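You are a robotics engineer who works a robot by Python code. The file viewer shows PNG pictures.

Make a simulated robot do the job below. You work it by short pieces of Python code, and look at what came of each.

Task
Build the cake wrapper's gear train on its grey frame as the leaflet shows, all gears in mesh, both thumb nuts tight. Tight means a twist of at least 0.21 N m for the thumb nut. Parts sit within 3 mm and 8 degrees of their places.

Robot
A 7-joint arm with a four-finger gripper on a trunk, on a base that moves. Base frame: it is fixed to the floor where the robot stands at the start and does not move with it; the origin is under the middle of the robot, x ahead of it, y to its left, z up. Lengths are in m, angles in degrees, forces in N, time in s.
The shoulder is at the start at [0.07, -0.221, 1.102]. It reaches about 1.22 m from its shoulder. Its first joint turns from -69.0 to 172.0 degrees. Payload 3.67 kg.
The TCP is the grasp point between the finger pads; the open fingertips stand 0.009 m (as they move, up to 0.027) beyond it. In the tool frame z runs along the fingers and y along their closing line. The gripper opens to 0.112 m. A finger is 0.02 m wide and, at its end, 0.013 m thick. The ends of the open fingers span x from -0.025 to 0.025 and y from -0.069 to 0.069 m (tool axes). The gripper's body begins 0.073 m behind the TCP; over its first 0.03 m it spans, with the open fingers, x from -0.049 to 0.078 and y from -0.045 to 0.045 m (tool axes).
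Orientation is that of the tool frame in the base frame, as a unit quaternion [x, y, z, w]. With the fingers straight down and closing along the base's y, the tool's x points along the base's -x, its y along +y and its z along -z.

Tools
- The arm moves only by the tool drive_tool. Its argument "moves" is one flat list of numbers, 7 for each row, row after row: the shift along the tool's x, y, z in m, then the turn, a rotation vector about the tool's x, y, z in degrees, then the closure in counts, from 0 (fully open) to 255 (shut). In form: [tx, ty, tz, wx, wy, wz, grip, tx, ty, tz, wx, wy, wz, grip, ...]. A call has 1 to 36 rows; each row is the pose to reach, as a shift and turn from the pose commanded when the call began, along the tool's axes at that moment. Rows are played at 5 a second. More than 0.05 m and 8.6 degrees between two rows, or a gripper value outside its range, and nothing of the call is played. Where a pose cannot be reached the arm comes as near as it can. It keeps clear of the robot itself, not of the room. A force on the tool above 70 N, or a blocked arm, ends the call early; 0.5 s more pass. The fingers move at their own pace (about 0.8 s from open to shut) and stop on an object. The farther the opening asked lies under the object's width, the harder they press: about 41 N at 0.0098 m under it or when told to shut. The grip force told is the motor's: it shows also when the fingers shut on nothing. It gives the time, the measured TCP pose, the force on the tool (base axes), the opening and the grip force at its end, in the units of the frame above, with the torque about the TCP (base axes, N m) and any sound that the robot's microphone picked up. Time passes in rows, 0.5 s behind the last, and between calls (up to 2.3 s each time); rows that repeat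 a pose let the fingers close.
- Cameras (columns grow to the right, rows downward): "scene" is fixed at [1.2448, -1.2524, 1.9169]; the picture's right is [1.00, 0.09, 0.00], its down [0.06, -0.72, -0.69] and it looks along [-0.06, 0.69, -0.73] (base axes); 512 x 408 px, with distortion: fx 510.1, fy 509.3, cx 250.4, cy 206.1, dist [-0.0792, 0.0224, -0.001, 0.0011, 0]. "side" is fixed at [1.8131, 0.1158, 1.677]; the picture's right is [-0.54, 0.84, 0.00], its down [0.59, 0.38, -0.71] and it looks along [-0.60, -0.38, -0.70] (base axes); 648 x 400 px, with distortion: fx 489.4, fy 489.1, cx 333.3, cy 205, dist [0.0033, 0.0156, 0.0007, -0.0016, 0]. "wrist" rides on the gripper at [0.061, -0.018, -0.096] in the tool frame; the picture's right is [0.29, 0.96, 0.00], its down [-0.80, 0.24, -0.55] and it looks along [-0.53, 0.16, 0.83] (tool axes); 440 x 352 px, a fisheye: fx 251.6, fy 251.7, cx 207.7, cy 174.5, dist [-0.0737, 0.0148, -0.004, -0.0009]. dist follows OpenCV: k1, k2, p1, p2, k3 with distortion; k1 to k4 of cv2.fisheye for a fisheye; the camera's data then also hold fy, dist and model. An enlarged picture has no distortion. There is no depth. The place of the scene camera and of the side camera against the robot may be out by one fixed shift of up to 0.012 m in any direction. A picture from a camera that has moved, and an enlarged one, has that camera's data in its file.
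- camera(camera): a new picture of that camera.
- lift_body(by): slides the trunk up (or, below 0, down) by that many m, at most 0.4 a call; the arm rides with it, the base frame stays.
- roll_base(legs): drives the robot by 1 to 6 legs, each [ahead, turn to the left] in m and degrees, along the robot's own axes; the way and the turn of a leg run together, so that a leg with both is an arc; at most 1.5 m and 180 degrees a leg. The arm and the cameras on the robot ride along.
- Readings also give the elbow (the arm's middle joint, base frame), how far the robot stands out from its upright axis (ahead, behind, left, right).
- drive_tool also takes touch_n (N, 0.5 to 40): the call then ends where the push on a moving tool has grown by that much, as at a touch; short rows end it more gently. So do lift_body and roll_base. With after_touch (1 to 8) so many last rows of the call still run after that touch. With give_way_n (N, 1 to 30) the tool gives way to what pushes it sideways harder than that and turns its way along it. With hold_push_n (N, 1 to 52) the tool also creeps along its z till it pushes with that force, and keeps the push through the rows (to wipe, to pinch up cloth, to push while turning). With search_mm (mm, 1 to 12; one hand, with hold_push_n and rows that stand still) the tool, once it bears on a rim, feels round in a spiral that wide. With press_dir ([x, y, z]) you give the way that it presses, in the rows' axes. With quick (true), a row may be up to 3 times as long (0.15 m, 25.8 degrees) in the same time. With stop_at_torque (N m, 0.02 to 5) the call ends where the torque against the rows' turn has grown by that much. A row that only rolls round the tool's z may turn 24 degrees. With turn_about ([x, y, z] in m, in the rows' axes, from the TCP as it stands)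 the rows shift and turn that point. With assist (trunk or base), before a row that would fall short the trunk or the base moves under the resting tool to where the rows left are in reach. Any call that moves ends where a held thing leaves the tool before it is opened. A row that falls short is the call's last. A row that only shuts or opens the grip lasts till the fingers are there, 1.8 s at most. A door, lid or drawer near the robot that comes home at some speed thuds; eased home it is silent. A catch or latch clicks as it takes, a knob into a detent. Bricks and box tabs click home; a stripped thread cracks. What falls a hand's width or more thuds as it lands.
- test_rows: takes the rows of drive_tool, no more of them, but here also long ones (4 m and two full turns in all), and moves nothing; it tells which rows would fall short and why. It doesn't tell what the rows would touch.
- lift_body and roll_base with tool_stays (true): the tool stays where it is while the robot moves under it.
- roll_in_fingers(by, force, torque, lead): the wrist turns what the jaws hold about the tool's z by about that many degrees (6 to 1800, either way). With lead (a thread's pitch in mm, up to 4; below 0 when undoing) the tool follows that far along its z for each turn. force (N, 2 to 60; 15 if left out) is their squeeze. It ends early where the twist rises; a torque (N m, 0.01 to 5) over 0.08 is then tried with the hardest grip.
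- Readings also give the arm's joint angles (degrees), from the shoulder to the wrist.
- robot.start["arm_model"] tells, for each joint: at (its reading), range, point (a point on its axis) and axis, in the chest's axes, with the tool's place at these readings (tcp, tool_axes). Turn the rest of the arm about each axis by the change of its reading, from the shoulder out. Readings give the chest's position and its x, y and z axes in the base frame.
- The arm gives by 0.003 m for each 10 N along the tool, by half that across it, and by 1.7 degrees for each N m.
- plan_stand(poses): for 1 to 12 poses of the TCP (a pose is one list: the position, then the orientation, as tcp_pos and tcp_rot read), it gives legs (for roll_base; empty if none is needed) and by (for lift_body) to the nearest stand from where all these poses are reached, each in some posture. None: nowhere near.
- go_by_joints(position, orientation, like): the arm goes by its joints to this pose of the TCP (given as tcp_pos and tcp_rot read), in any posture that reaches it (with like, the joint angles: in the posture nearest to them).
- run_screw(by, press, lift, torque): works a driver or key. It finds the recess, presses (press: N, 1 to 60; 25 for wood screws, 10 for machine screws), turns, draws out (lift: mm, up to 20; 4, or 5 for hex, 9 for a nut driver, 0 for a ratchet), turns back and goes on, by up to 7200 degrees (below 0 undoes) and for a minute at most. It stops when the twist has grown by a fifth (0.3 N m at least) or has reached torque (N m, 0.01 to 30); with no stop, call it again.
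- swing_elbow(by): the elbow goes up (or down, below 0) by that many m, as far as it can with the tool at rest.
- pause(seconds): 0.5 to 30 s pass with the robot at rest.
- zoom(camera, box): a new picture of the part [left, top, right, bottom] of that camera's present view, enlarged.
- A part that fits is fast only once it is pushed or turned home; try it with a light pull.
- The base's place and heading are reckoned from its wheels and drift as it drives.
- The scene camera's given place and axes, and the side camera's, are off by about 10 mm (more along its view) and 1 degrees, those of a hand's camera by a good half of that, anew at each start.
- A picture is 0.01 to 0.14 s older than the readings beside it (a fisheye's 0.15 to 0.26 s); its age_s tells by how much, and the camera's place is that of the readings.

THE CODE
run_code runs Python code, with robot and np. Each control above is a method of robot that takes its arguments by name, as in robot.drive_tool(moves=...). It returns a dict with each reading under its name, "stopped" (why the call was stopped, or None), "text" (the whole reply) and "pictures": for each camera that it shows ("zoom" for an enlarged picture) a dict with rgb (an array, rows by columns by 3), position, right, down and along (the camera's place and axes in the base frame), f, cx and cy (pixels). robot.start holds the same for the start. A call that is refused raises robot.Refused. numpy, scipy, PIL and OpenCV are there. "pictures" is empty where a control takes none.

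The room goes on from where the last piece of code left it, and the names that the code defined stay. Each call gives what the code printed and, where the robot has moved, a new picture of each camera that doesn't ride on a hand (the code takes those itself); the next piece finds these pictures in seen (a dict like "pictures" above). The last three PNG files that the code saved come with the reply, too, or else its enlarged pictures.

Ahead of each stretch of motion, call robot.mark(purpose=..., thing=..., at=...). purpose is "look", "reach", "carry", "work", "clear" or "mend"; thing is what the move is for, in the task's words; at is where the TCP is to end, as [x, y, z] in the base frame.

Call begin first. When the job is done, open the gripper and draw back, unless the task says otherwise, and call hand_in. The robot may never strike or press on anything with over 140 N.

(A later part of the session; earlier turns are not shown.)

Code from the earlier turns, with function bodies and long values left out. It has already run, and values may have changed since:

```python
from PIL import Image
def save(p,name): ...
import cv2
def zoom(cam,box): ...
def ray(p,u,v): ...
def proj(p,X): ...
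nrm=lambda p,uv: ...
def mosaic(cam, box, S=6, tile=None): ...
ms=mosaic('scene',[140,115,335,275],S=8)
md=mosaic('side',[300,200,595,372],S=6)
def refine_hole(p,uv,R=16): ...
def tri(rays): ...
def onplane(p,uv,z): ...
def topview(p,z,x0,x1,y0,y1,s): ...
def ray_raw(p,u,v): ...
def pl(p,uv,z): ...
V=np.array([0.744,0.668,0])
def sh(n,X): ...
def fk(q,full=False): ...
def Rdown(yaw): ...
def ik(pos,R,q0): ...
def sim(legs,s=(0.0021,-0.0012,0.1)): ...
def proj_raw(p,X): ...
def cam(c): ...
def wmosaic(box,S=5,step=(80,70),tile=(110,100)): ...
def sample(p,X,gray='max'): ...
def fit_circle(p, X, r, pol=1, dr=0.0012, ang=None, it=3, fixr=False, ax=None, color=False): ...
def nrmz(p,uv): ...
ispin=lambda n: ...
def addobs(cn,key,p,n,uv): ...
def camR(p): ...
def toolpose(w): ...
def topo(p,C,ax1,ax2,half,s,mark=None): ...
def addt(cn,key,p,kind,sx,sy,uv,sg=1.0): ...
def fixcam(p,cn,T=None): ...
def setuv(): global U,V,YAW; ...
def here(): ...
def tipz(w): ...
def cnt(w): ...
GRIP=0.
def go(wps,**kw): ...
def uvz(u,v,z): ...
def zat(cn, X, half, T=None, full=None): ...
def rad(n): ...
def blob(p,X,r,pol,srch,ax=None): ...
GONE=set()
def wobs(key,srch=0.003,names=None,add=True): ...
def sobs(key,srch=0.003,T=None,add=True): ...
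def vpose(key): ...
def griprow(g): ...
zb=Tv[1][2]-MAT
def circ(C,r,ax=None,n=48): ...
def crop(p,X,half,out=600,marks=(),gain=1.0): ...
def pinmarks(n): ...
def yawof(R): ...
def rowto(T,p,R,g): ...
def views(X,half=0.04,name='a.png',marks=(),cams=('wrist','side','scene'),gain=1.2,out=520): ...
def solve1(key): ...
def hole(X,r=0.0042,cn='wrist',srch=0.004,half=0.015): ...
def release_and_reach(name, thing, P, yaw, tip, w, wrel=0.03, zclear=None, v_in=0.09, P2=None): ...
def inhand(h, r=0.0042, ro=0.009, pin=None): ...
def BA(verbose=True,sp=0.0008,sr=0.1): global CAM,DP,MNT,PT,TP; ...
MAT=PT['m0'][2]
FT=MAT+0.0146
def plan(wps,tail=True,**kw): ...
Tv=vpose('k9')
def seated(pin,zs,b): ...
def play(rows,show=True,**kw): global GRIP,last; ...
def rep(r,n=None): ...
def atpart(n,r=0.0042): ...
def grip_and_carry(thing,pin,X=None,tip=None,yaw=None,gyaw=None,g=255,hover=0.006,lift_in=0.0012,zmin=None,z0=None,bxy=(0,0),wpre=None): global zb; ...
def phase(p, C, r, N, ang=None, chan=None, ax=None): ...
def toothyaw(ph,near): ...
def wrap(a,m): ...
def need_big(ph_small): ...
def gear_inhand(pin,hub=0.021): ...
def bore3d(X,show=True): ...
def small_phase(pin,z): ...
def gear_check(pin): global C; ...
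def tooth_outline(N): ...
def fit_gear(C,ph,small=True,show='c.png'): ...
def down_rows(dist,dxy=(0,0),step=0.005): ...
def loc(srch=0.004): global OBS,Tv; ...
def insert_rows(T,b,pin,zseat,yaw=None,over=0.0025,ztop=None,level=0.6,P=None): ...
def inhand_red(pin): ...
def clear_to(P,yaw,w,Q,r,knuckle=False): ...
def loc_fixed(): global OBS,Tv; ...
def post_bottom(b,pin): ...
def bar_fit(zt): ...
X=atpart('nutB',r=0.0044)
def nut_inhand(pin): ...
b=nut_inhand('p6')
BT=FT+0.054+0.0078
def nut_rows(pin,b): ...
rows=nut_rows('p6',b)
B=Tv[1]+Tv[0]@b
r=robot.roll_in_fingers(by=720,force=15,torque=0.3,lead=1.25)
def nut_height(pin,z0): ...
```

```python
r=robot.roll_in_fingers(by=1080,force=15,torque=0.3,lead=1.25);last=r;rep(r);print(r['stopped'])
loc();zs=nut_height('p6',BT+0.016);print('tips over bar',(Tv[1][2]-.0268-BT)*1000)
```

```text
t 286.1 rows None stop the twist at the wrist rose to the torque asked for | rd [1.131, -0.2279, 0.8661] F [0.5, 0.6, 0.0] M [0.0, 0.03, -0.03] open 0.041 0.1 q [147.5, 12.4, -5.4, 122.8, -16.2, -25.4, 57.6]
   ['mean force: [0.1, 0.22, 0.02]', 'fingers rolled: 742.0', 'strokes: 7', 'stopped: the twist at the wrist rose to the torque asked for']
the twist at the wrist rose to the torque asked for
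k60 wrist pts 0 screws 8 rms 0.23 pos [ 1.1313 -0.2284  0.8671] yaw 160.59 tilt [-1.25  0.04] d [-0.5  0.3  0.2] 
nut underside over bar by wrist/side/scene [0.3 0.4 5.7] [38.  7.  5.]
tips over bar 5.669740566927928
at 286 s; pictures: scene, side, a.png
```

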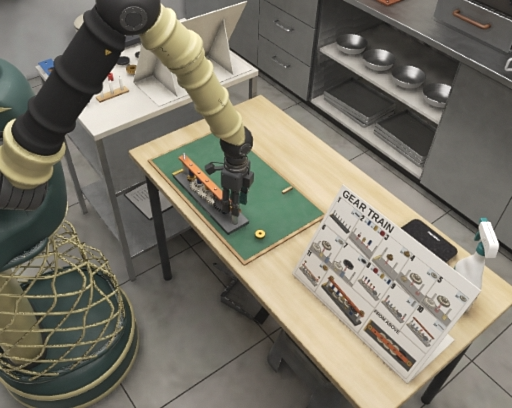

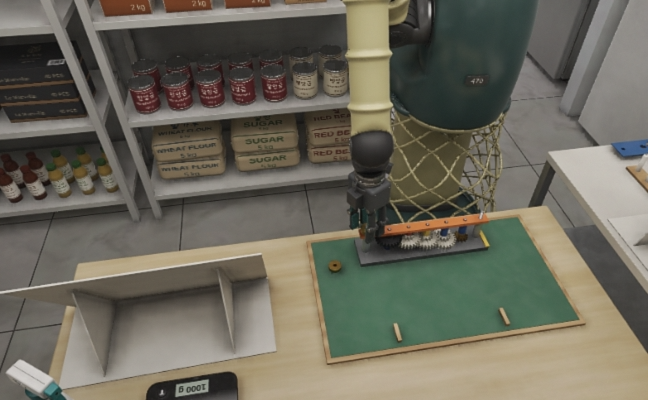

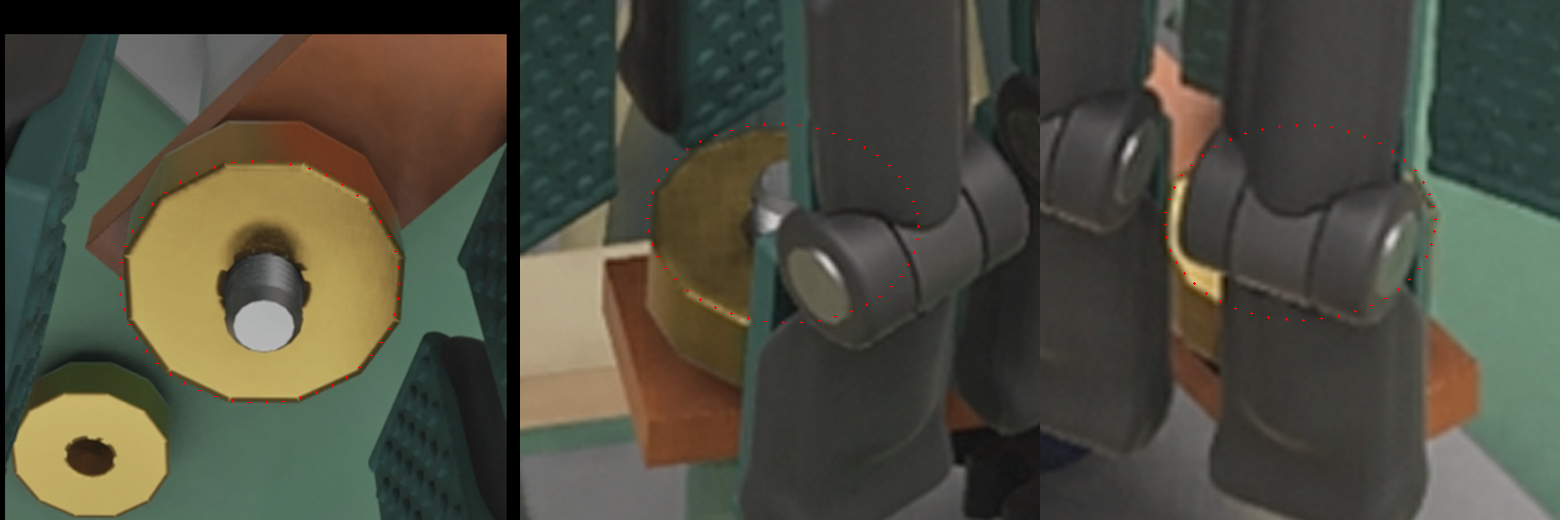

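```python
def stud_check():
    for n in('p0','p6'):
        o=[]
        for cn in('side','scene'):
            p=zat(cn,PT[n],.012);p0_=fixcam(md if cn=='side' else ms,cn)
            a=topo(p,PT[n],[1,0,0],[0,1,0],(.010,.010),.0001).astype(np.float32).mean(2);t_=topo(p0_,PT[n],[1,0,0],[0,1,0],(.0036,.0036),.0001).astype(np.float32).mean(2)
            m=cv2.matchTemplate(a,t_,cv2.TM_CCOEFF_NORMED);j,i=np.unravel_index(m.argmax(),m.shape);o.append((cn,round((i-(m.shape[1]-1)/2)*.1,1),round((j-(m.shape[0]-1)/2)*.1,1),round(float(m.max()),2)))
        print(n,o)
stud_check()
p=zat('wrist',PT['nutA'],.02,Tv);ph=phase(p,PT['nutA'],[.0138,.014,.0142],12);print('nut vertex phase',ph)
gy=toothyaw(ph[0],160);print(gy)
tgt=np.r_[PT['nutA'][:2],MAT+0.0068+0.0268];t=Tv[1];zc=PT['p6'][2]+0.027+0.016
rows=plan([dict(p=np.r_[t[:2],zc],R=Tv[0],v=0.14,r=0.012),dict(p=np.r_[tgt[:2],zc],yaw=gy,r=0.035),dict(p=tgt+[0,0,0.025],r=0),dict(p=tgt,v=0.07)],T=Tv,g0=round(cnt(0.041)))
robot.mark(purpose='reach',thing='thumb nut',at=tgt.tolist())
play(rows);print(tgt);X=atpart('nutA',r=0.0046)
```

```text
p0 [('side', np.float64(6.4), np.float64(1.4), 0.72), ('scene', np.float64(0.0), np.float64(0.6), 0.98)]
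p6 [('side', np.float64(1.1), np.float64(0.6), 0.56), ('scene', np.float64(6.4), np.float64(-6.1), 0.53)]
nut vertex phase (np.float64(12.400722341455586), np.float64(10.077512259634132))
162.40072234145558
t 288.4 rows 11 stop  | rd [1.2092, -0.2635, 0.7921] F [-0.4, 0.3, -0.3] M [-0.01, -0.04, -0.02] open 0.041 0.0 q [137.8, 17.7, -8.2, 114.0, -19.4, -22.6, 52.1]
   ["joints allow a turn about the tool's z of: [190.0, -260.0]"]
[ 1.2093 -0.2646  0.7918]
k61 wrist pts 0 screws 8 rms 0.37 pos [ 1.2089 -0.2639  0.7927] yaw 162.32 tilt [-0.08 -0.07] d [-1.4  0.2  0.3] 
part in tool [-0.0012 -0.0001  0.0195] 4.85 0.082 0.96 vs map [0.6 0.3] tips over mat 7.7
at 288 s; pictures: scene, side, a.png
```

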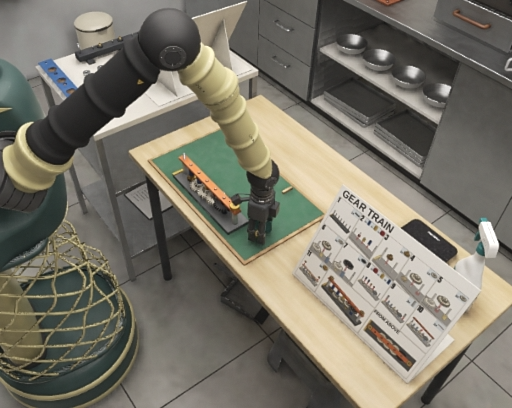

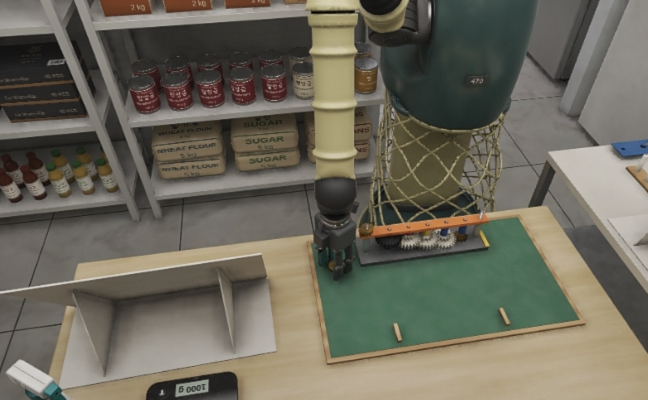

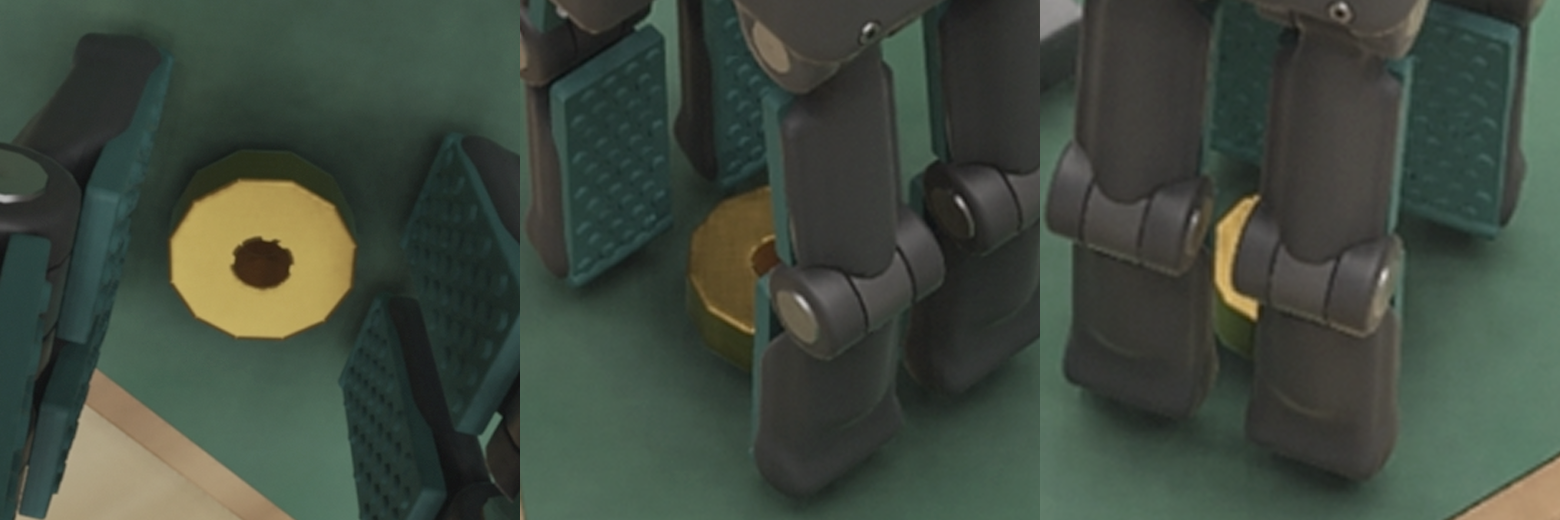

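```python
def match(cn,X,hs=0.006,ht=0.008):
    p=zat(cn,X,.02);p0_=fixcam(md if cn=='side' else ms,cn)
    a=topo(p,X,[1,0,0],[0,1,0],(ht+hs,ht+hs),.0001).astype(np.float32);t_=topo(p0_,X,[1,0,0],[0,1,0],(ht,ht),.0001).astype(np.float32)
    m=cv2.matchTemplate(a,t_,cv2.TM_CCOEFF_NORMED);j,i=np.unravel_index(m.argmax(),m.shape)
    return round(float(i-(m.shape[1]-1)/2)*.1,1),round(float(j-(m.shape[0]-1)/2)*.1,1),round(float(m.max()),2)
for nm,X_ in dict(c0=uvz(-.02,.04,FT),c1=uvz(-.02,-.04,FT),c2=uvz(.293,.04,FT),c3=uvz(.293,-.04,FT),m0=PT['m0'],m1=PT['m1']).items(): print(nm,match('side',X_),match('scene',X_))
ims=[]
for cn in('side','scene'):
    for n in('p0','p6'):
        mk=[(circ(PT[n],.003,n=24),(255,0,0)),(circ(PT[n]-[0,0,.006],.004,n=24),(0,255,0))]
        ims.append(np.vstack([crop(p,PT[n]-[0,0,.004],.012,380,mk) for p in(zat(cn,PT[n],.02),fixcam(md if cn=='side' else ms,cn))]))
Image.fromarray(np.hstack(ims)).save('a.png')
```

```text
c0 (0.0, 0.6, 0.84) (3.1, 4.0, 0.47)
c1 (-6.0, -5.6, 0.38) (0.0, 0.7, 0.99)
c2 (0.4, 0.8, 0.97) (0.3, 0.5, 0.73)
c3 (-5.4, 6.0, 0.47) (0.1, 0.6, 0.99)
m0 (-0.1, 0.2, 1.0) (-0.2, 0.4, 1.0)
m1 (0.1, 0.4, 1.0) (3.2, -6.0, 0.27)
at 288 s; pictures: a.png
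```

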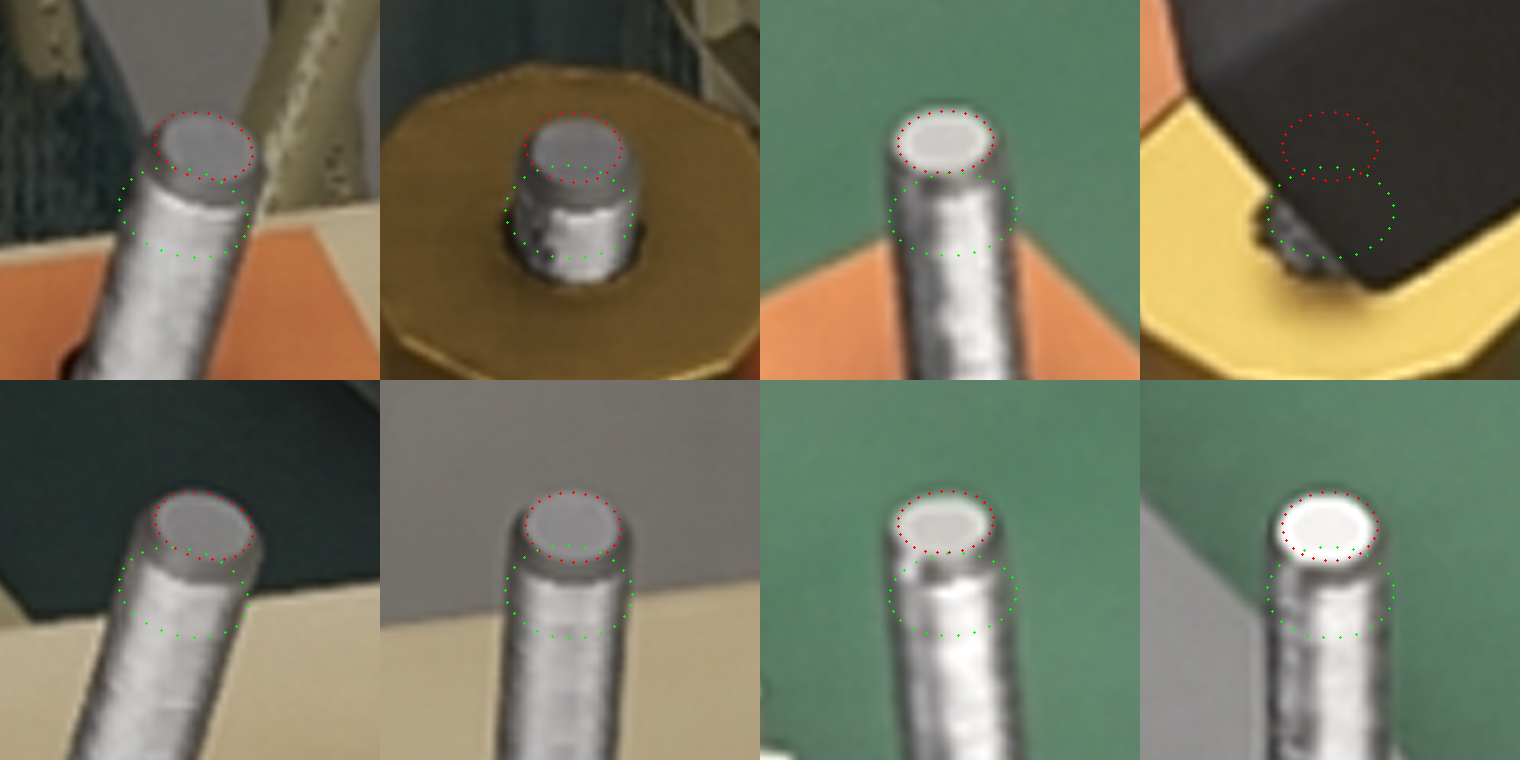

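```python
for n in ['p%d'%i for i in range(7)]: PT[n]=PT[n]+[0.0001,0.0005,0]
GONE.add('p6')
grip_and_carry('thumb nut','p0',X=X,tip=0.0062,g=215,lift_in=0.0007,hover=0.007,wpre=0.036,yaw=162.3)
loc();b=nut_inhand('p0')
```

```text
t 292.6 rows 18 stop  | rd [0.9459, -0.0258, 0.8957] F [-0.9, 0.1, -1.1] M [-0.04, 0.01, 0.02] open 0.0275 36.6 q [151.7, -8.2, 17.3, 125.8, -2.8, -24.9, 73.7]
   ["joints allow a turn about the tool's z of: [40.0, -300.0]"]
target [ 0.9475 -0.0245  0.8962] zb 0.03230000000000003
k62 wrist pts 0 screws 7 rms 0.34 pos [ 0.9476 -0.0266  0.8957] yaw 162.46 tilt [-0.05 -0.12] d [-0.  -0.8 -0.4] 
wrist [-0.0003 -0.      0.0173] 4.8 0.1 0.94
scene [ 0.0036 -0.0018  0.0173] 4.93 0.44 0.34
top [-0.0001 -0.0001  0.0169] pin in tool [0.0007 0.0021 0.0389]
at 293 s; pictures: scene, side, a.png
```

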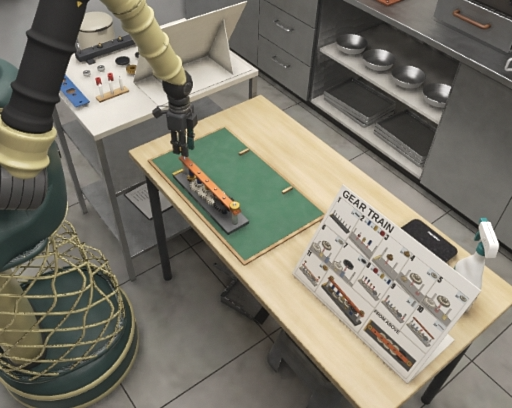

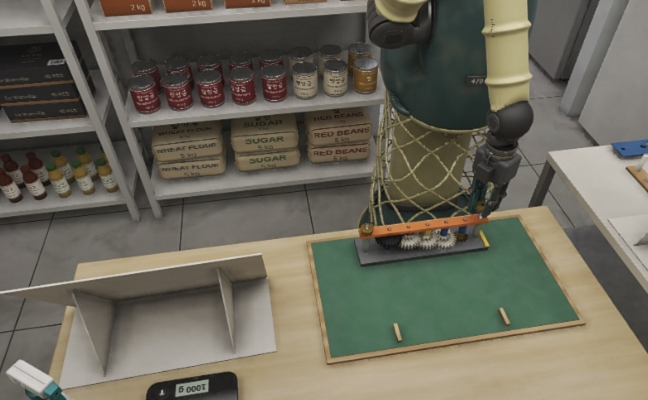

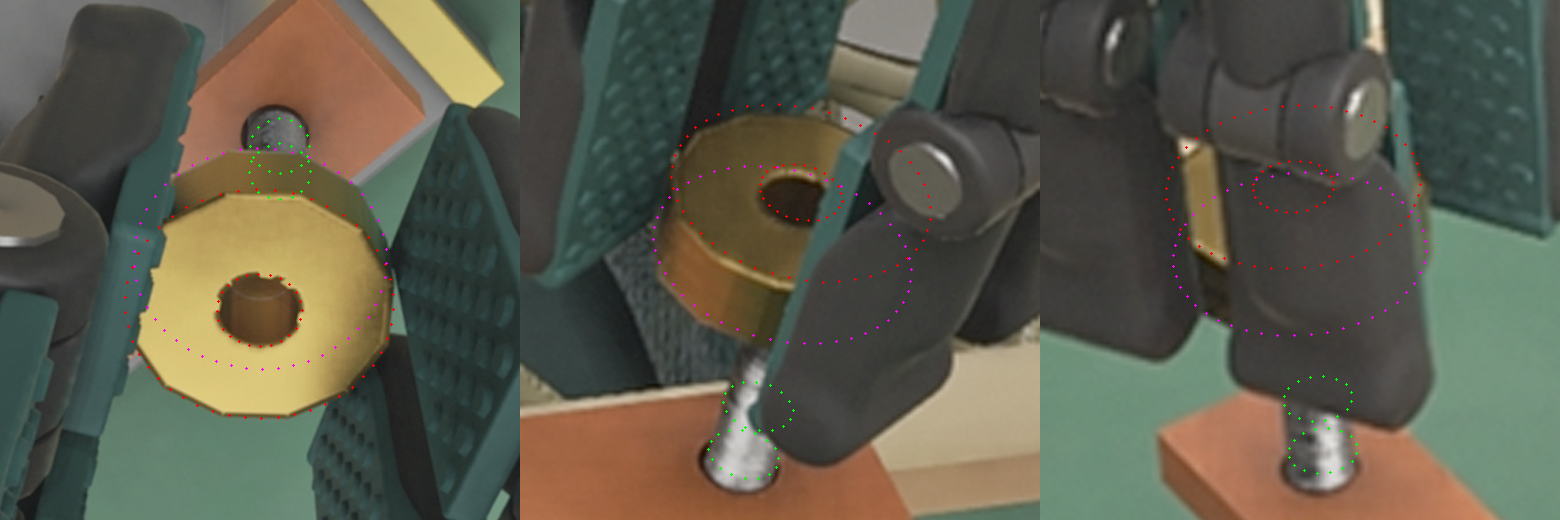

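```python
b=b+[0,0.0001,0.0002]
rows=nut_rows('p0',b)
robot.mark(purpose='carry',thing='thumb nut',at=(PT['p0']+[0,0,b[2]-0.017]).tolist())
play(rows,touch_n=4)
loc();B=Tv[1]+Tv[0]@b;print('nut underside: below stud top %.1f, over bar %.1f'%((PT['p0'][2]-B[2])*1000,(B[2]-BT)*1000),(B-PT['p0'])[:2])
views(B,0.03)
for a in(62,-62): print(robot.test_rows(moves=[0,0,0,0,0,a,215])['text'])
```

```text
t 295.5 rows 12 stop stopped in row 12: the force on the tool changed by as much as was asked; the commanded pose now lies on the r | rd [0.9457, -0.0233, 0.8717] F [-1.6, 0.2, -0.4] M [-0.05, 0.03, -0.02] open 0.0275 37.2 q [149.2, -9.2, 16.9, 125.5, -2.5, -22.6, 73.6]
   ["joints allow a turn about the tool's z of: [30.0, -310.0]"]
k63 wrist pts 0 screws 6 rms 0.19 pos [ 0.947  -0.0244  0.8722] yaw 162.48 tilt [-0.12 -0.16] d [0.2 0.1 0.3] 
nut underside: below stud top 16.7, over bar 5.6 [-0.0005  0.    ]
every row is in reach
every row is in reach
at 295 s; pictures: scene, side, a.png
```

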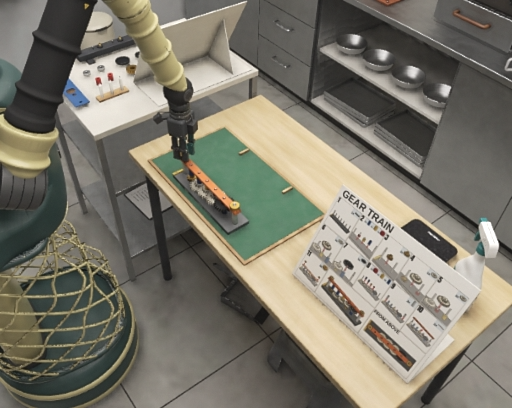

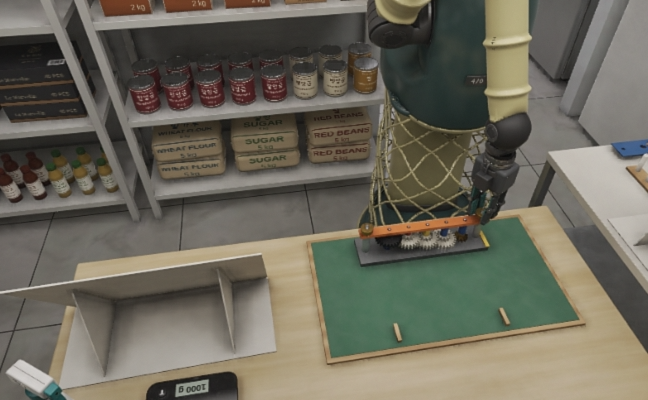

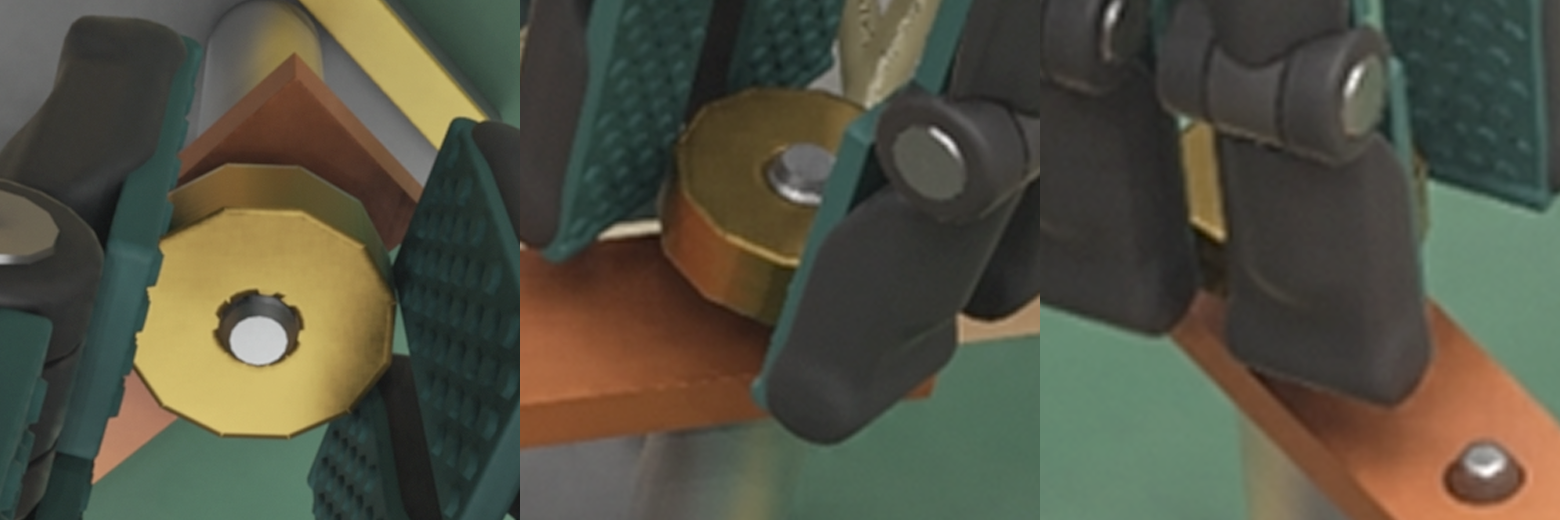

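```python
robot.mark(purpose='work',thing='thumb nut',at=(Tv[1]-[0,0,0.005]).tolist())
r=robot.roll_in_fingers(by=1800,force=15,torque=0.3,lead=1.25);last=r;rep(r);print(r['stopped'])
loc();zs=nut_height('p0',BT+0.016);print('tips over bar',(Tv[1][2]-.0268-BT)*1000)
```

```text
t 353.8 rows None stop  | rd [0.9457, -0.0228, 0.8683] F [-0.8, 1.1, 0.6] M [0.03, 0.0, 0.03] open 0.0411 0.0 q [149.7, -12.7, 14.9, 125.3, 8.4, -22.9, 74.8]
   ['mean force: [0.03, 0.17, -0.39]', 'fingers rolled: 910.0', 'strokes: 6']
None
k64 wrist pts 0 screws 8 rms 0.27 pos [ 0.9468 -0.0235  0.8685] yaw 151.28 tilt [-0.34 -0.38] d [ 0.3 -0.3  0.4] 
nut underside over bar by wrist/side/scene [0.5 6.6 1.6] [53.  7. 13.]
tips over bar 7.077152344375559
at 354 s; pictures: scene, side, a.png
```

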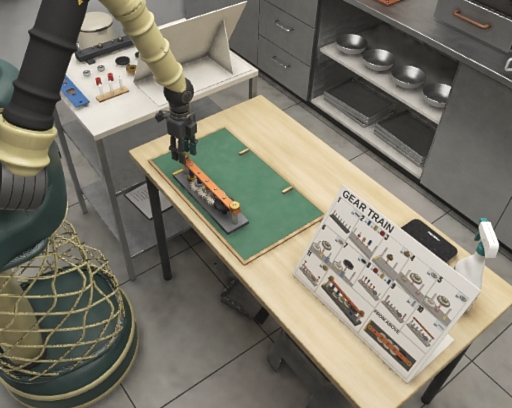

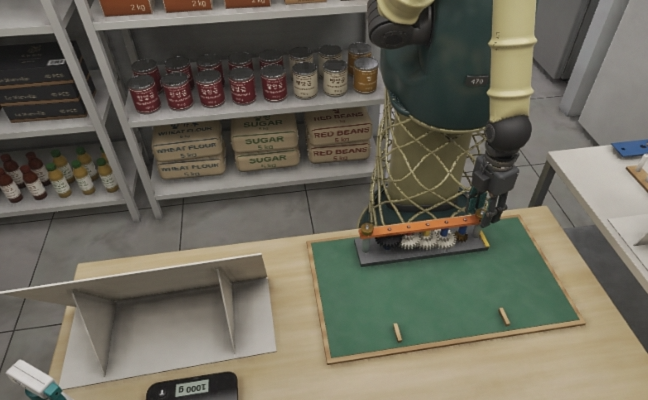

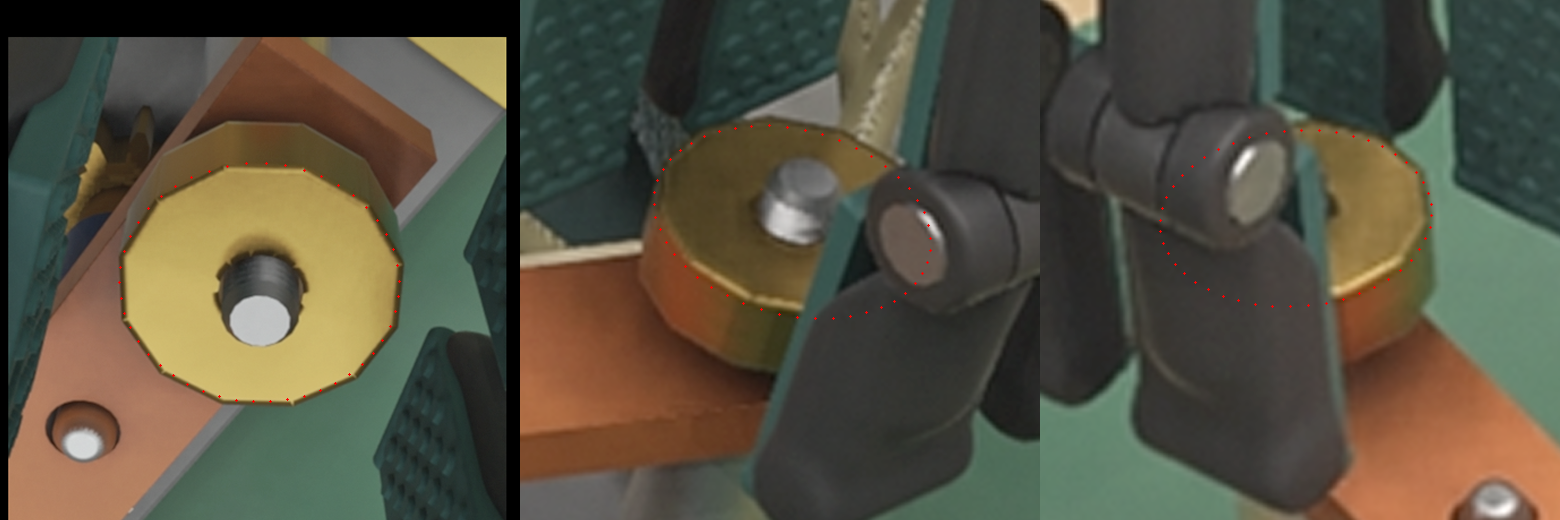

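```python
r=robot.roll_in_fingers(by=900,force=15,torque=0.3,lead=1.25);last=r;rep(r);print(r['stopped'])
loc();zs=nut_height('p0',BT+0.016);print('tips over bar',(Tv[1][2]-.0268-BT)*1000)
```

```text
t 405.9 rows None stop the twist at the wrist rose to the torque asked for | rd [0.9458, -0.024, 0.8658] F [-0.1, 0.5, 1.4] M [-0.02, -0.04, 0.02] open 0.0411 0.0 q [133.6, 19.5, 38.4, 125.4, -65.3, -44.0, -80.4]
   ['mean force: [-0.14, 0.0, 0.22]', 'fingers rolled: 548.0', 'strokes: 6', 'stopped: the twist at the wrist rose to the torque asked for']
the twist at the wrist rose to the torque asked for
k65 wrist pts 0 screws 4 rms 0.39 pos [ 0.946  -0.023   0.8649] yaw 10.75 tilt [-0.35 -0.29] d [ 0.8 -0.5 -0.8] 
nut underside over bar by wrist/side/scene [7.  5.4 6.1] [ 5. 13.  9.]
tips over bar 3.502559262234528
at 406 s; pictures: scene, side, a.png
```

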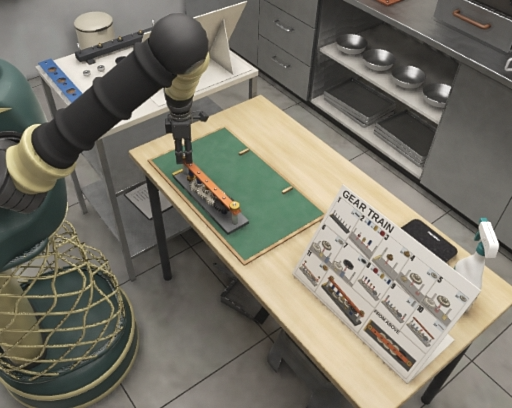

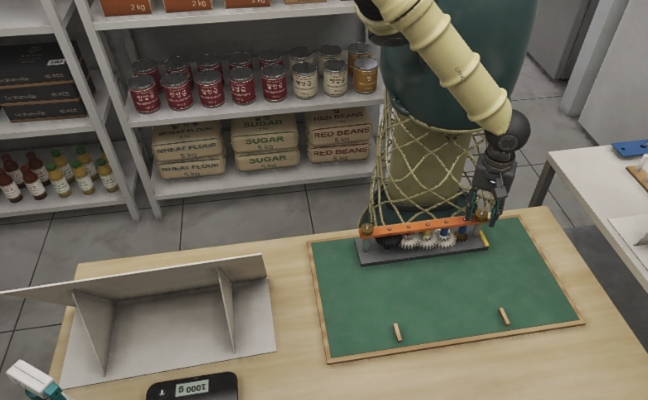

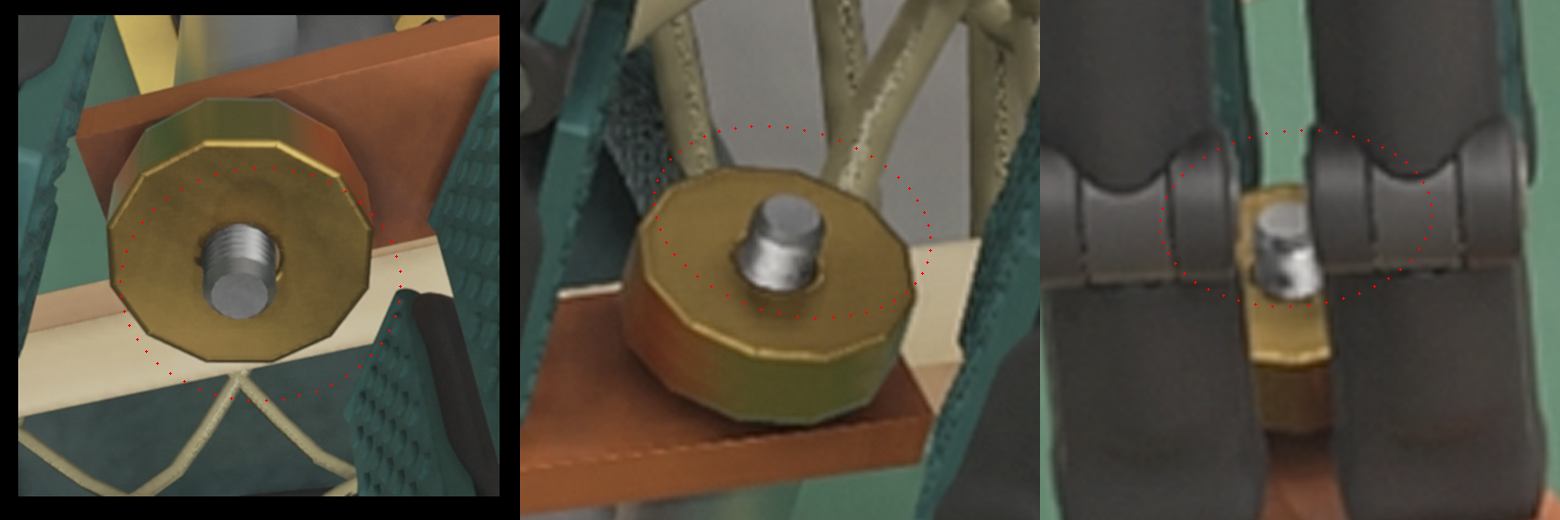

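```python
t=Tv[1];tgt=t+[0,0,0.16]-V*0.02
rows=plan([dict(p=t+[0,0,0.04],R=Tv[0],v=0.15,r=0.02),dict(p=tgt,g=0)],T=Tv,g0=round(cnt(0.041)))
tr=robot.test_rows(moves=rows.ravel().tolist())['text'];print(tr)
robot.mark(purpose='clear',thing='gear train',at=tgt.tolist())
play(rows)
fd=fixcam(mosaic('side',[345,195,505,280],S=10),'side');fs=fixcam(mosaic('scene',[165,145,260,240],S=12),'scene')
save(fd,'a.png');save(fs,'b.png')
ims=[]
for p in(fd,fs):
    for n in('p0','p6'):
        C=np.r_[PT[n][:2],BT+0.015];ims.append(crop(p,C-[0,0,.008],.026,390,[(circ(C,.0145),(255,0,0)),(circ(PT[n],.003,n=16),(0,255,255))],1.2))
Image.fromarray(np.hstack(ims)).save('c.png')
```

```text
every row is in reach
t 407.9 rows 9 stop  | rd [0.9301, -0.0361, 1.0266] F [0.4, 0.5, -0.7] M [0.0, 0.0, 0.01] open 0.1116 0.0 q [145.3, 26.5, 46.8, 125.3, -51.2, -58.9, -88.0]
   ["joints allow a turn about the tool's z of: [200.0, -100.0]"]
at 408 s; pictures: scene, side, a.png, b.png, c.png
```

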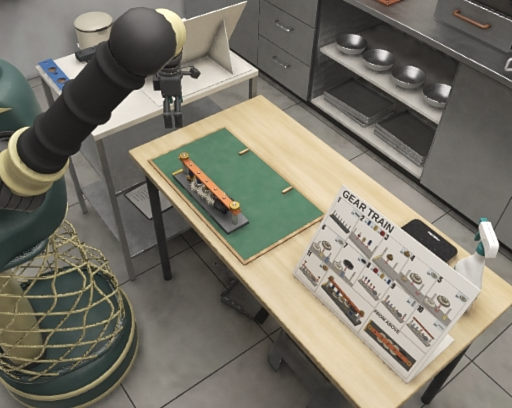

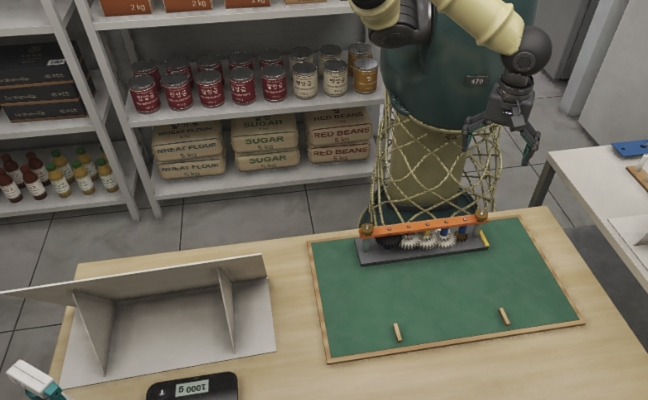

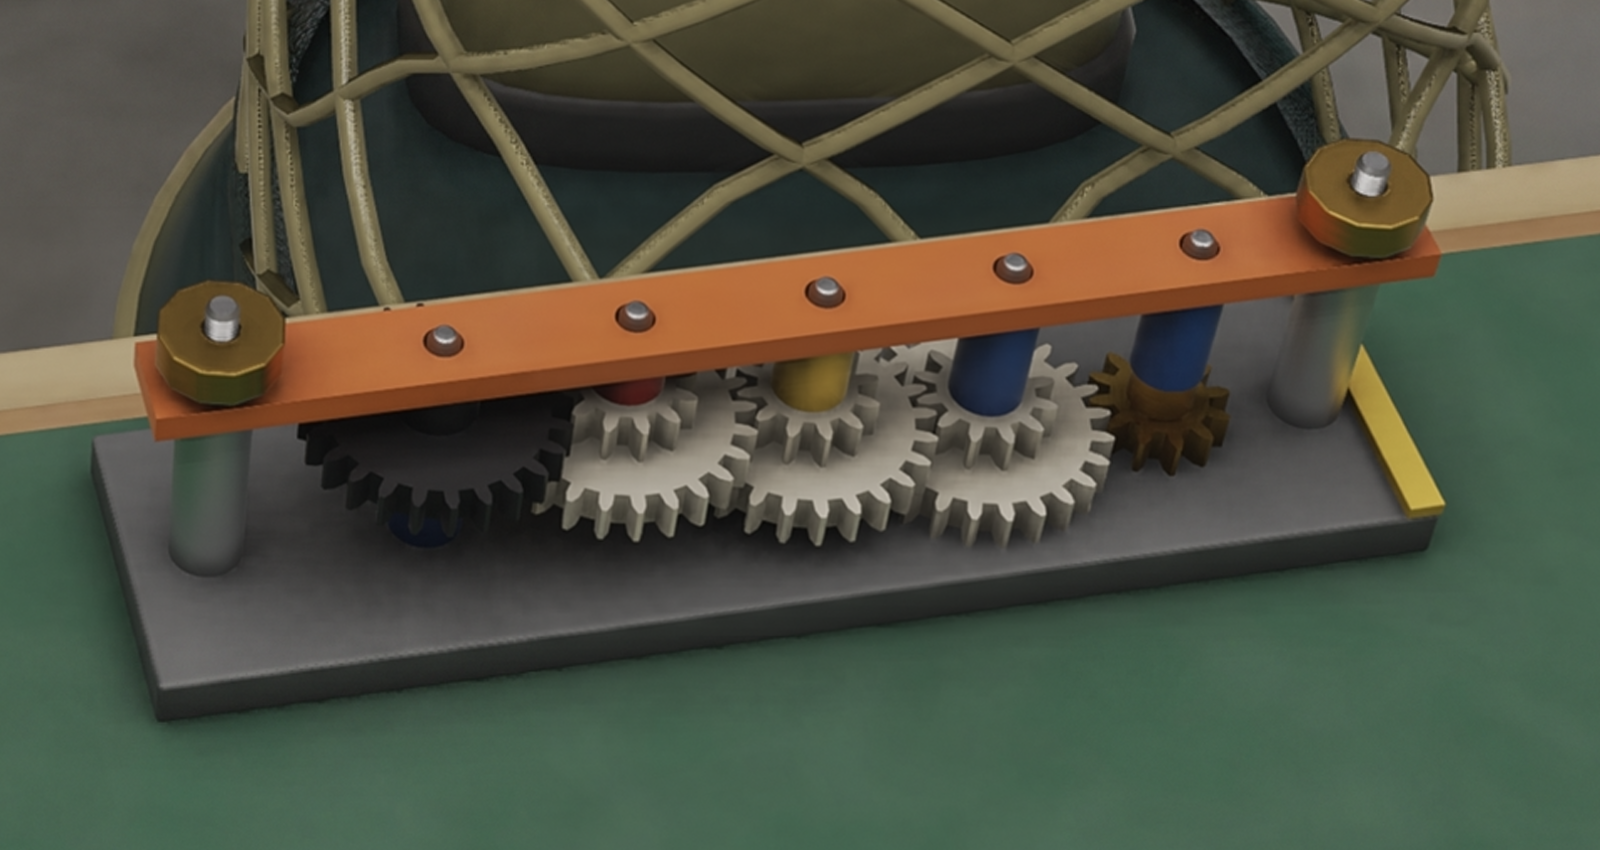

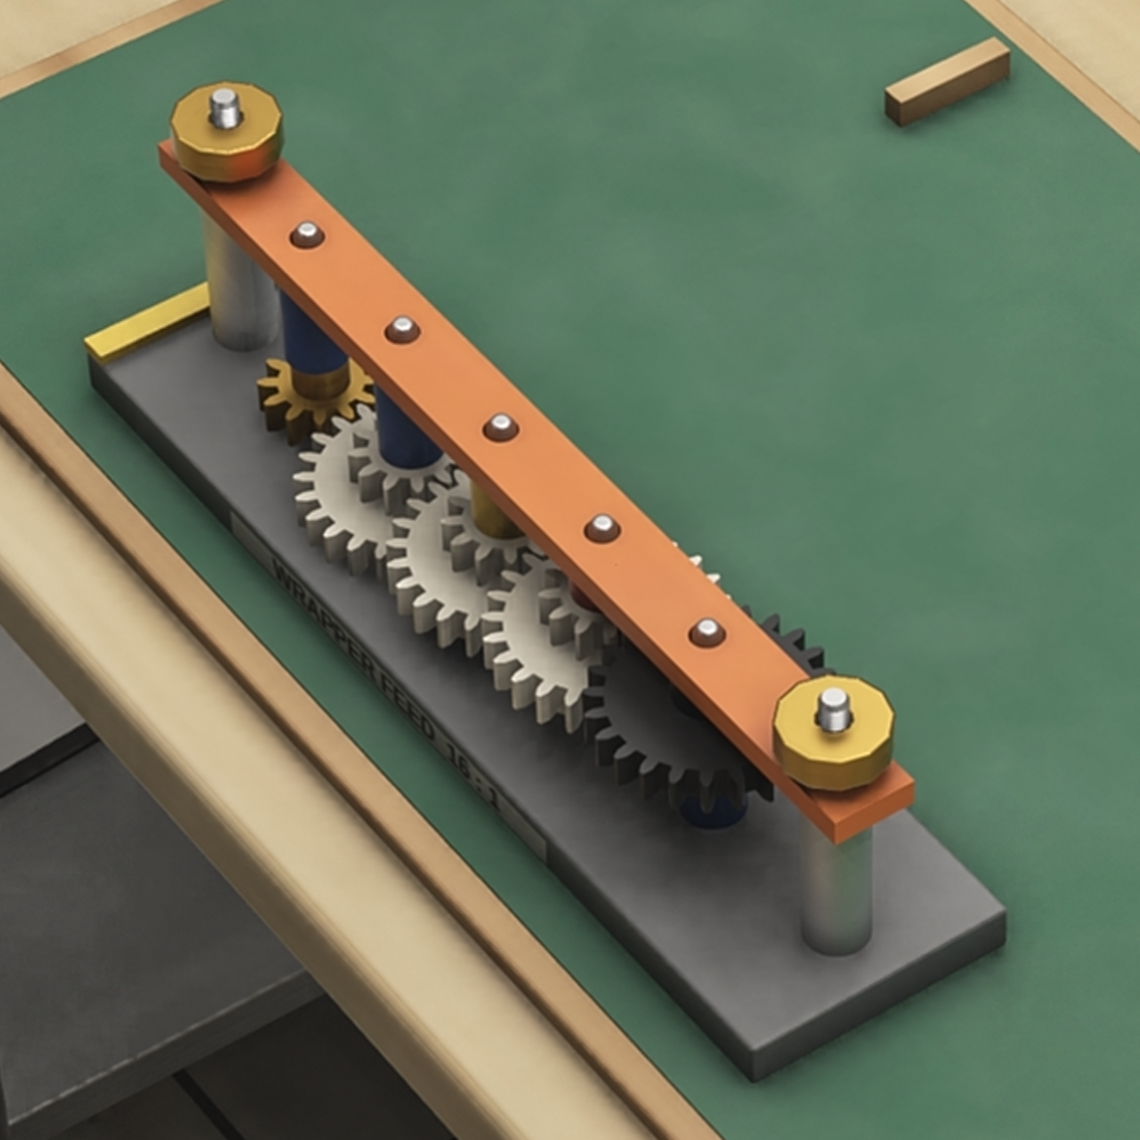

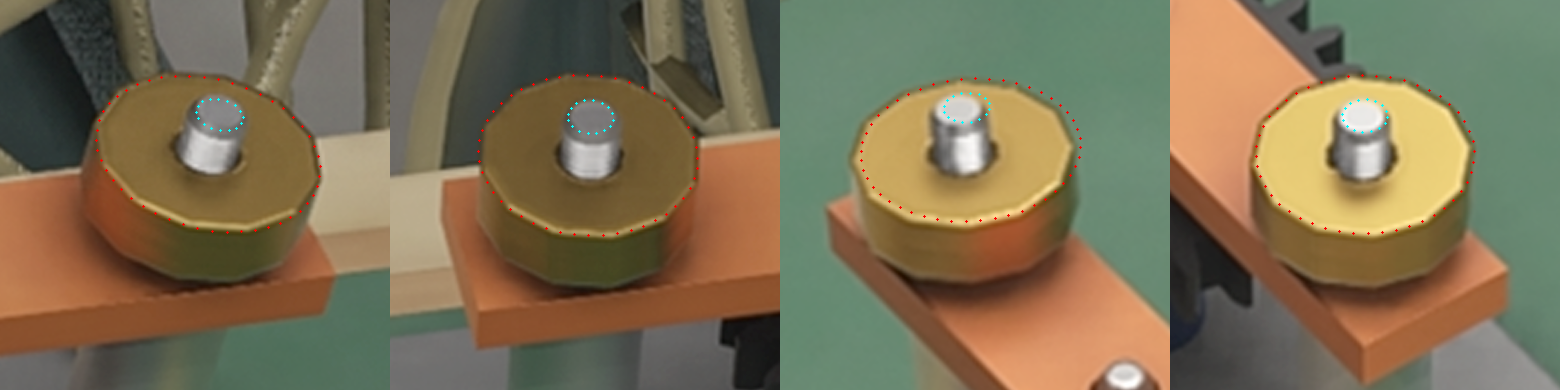

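Request:
hand_in()

```text
Handed in.
```

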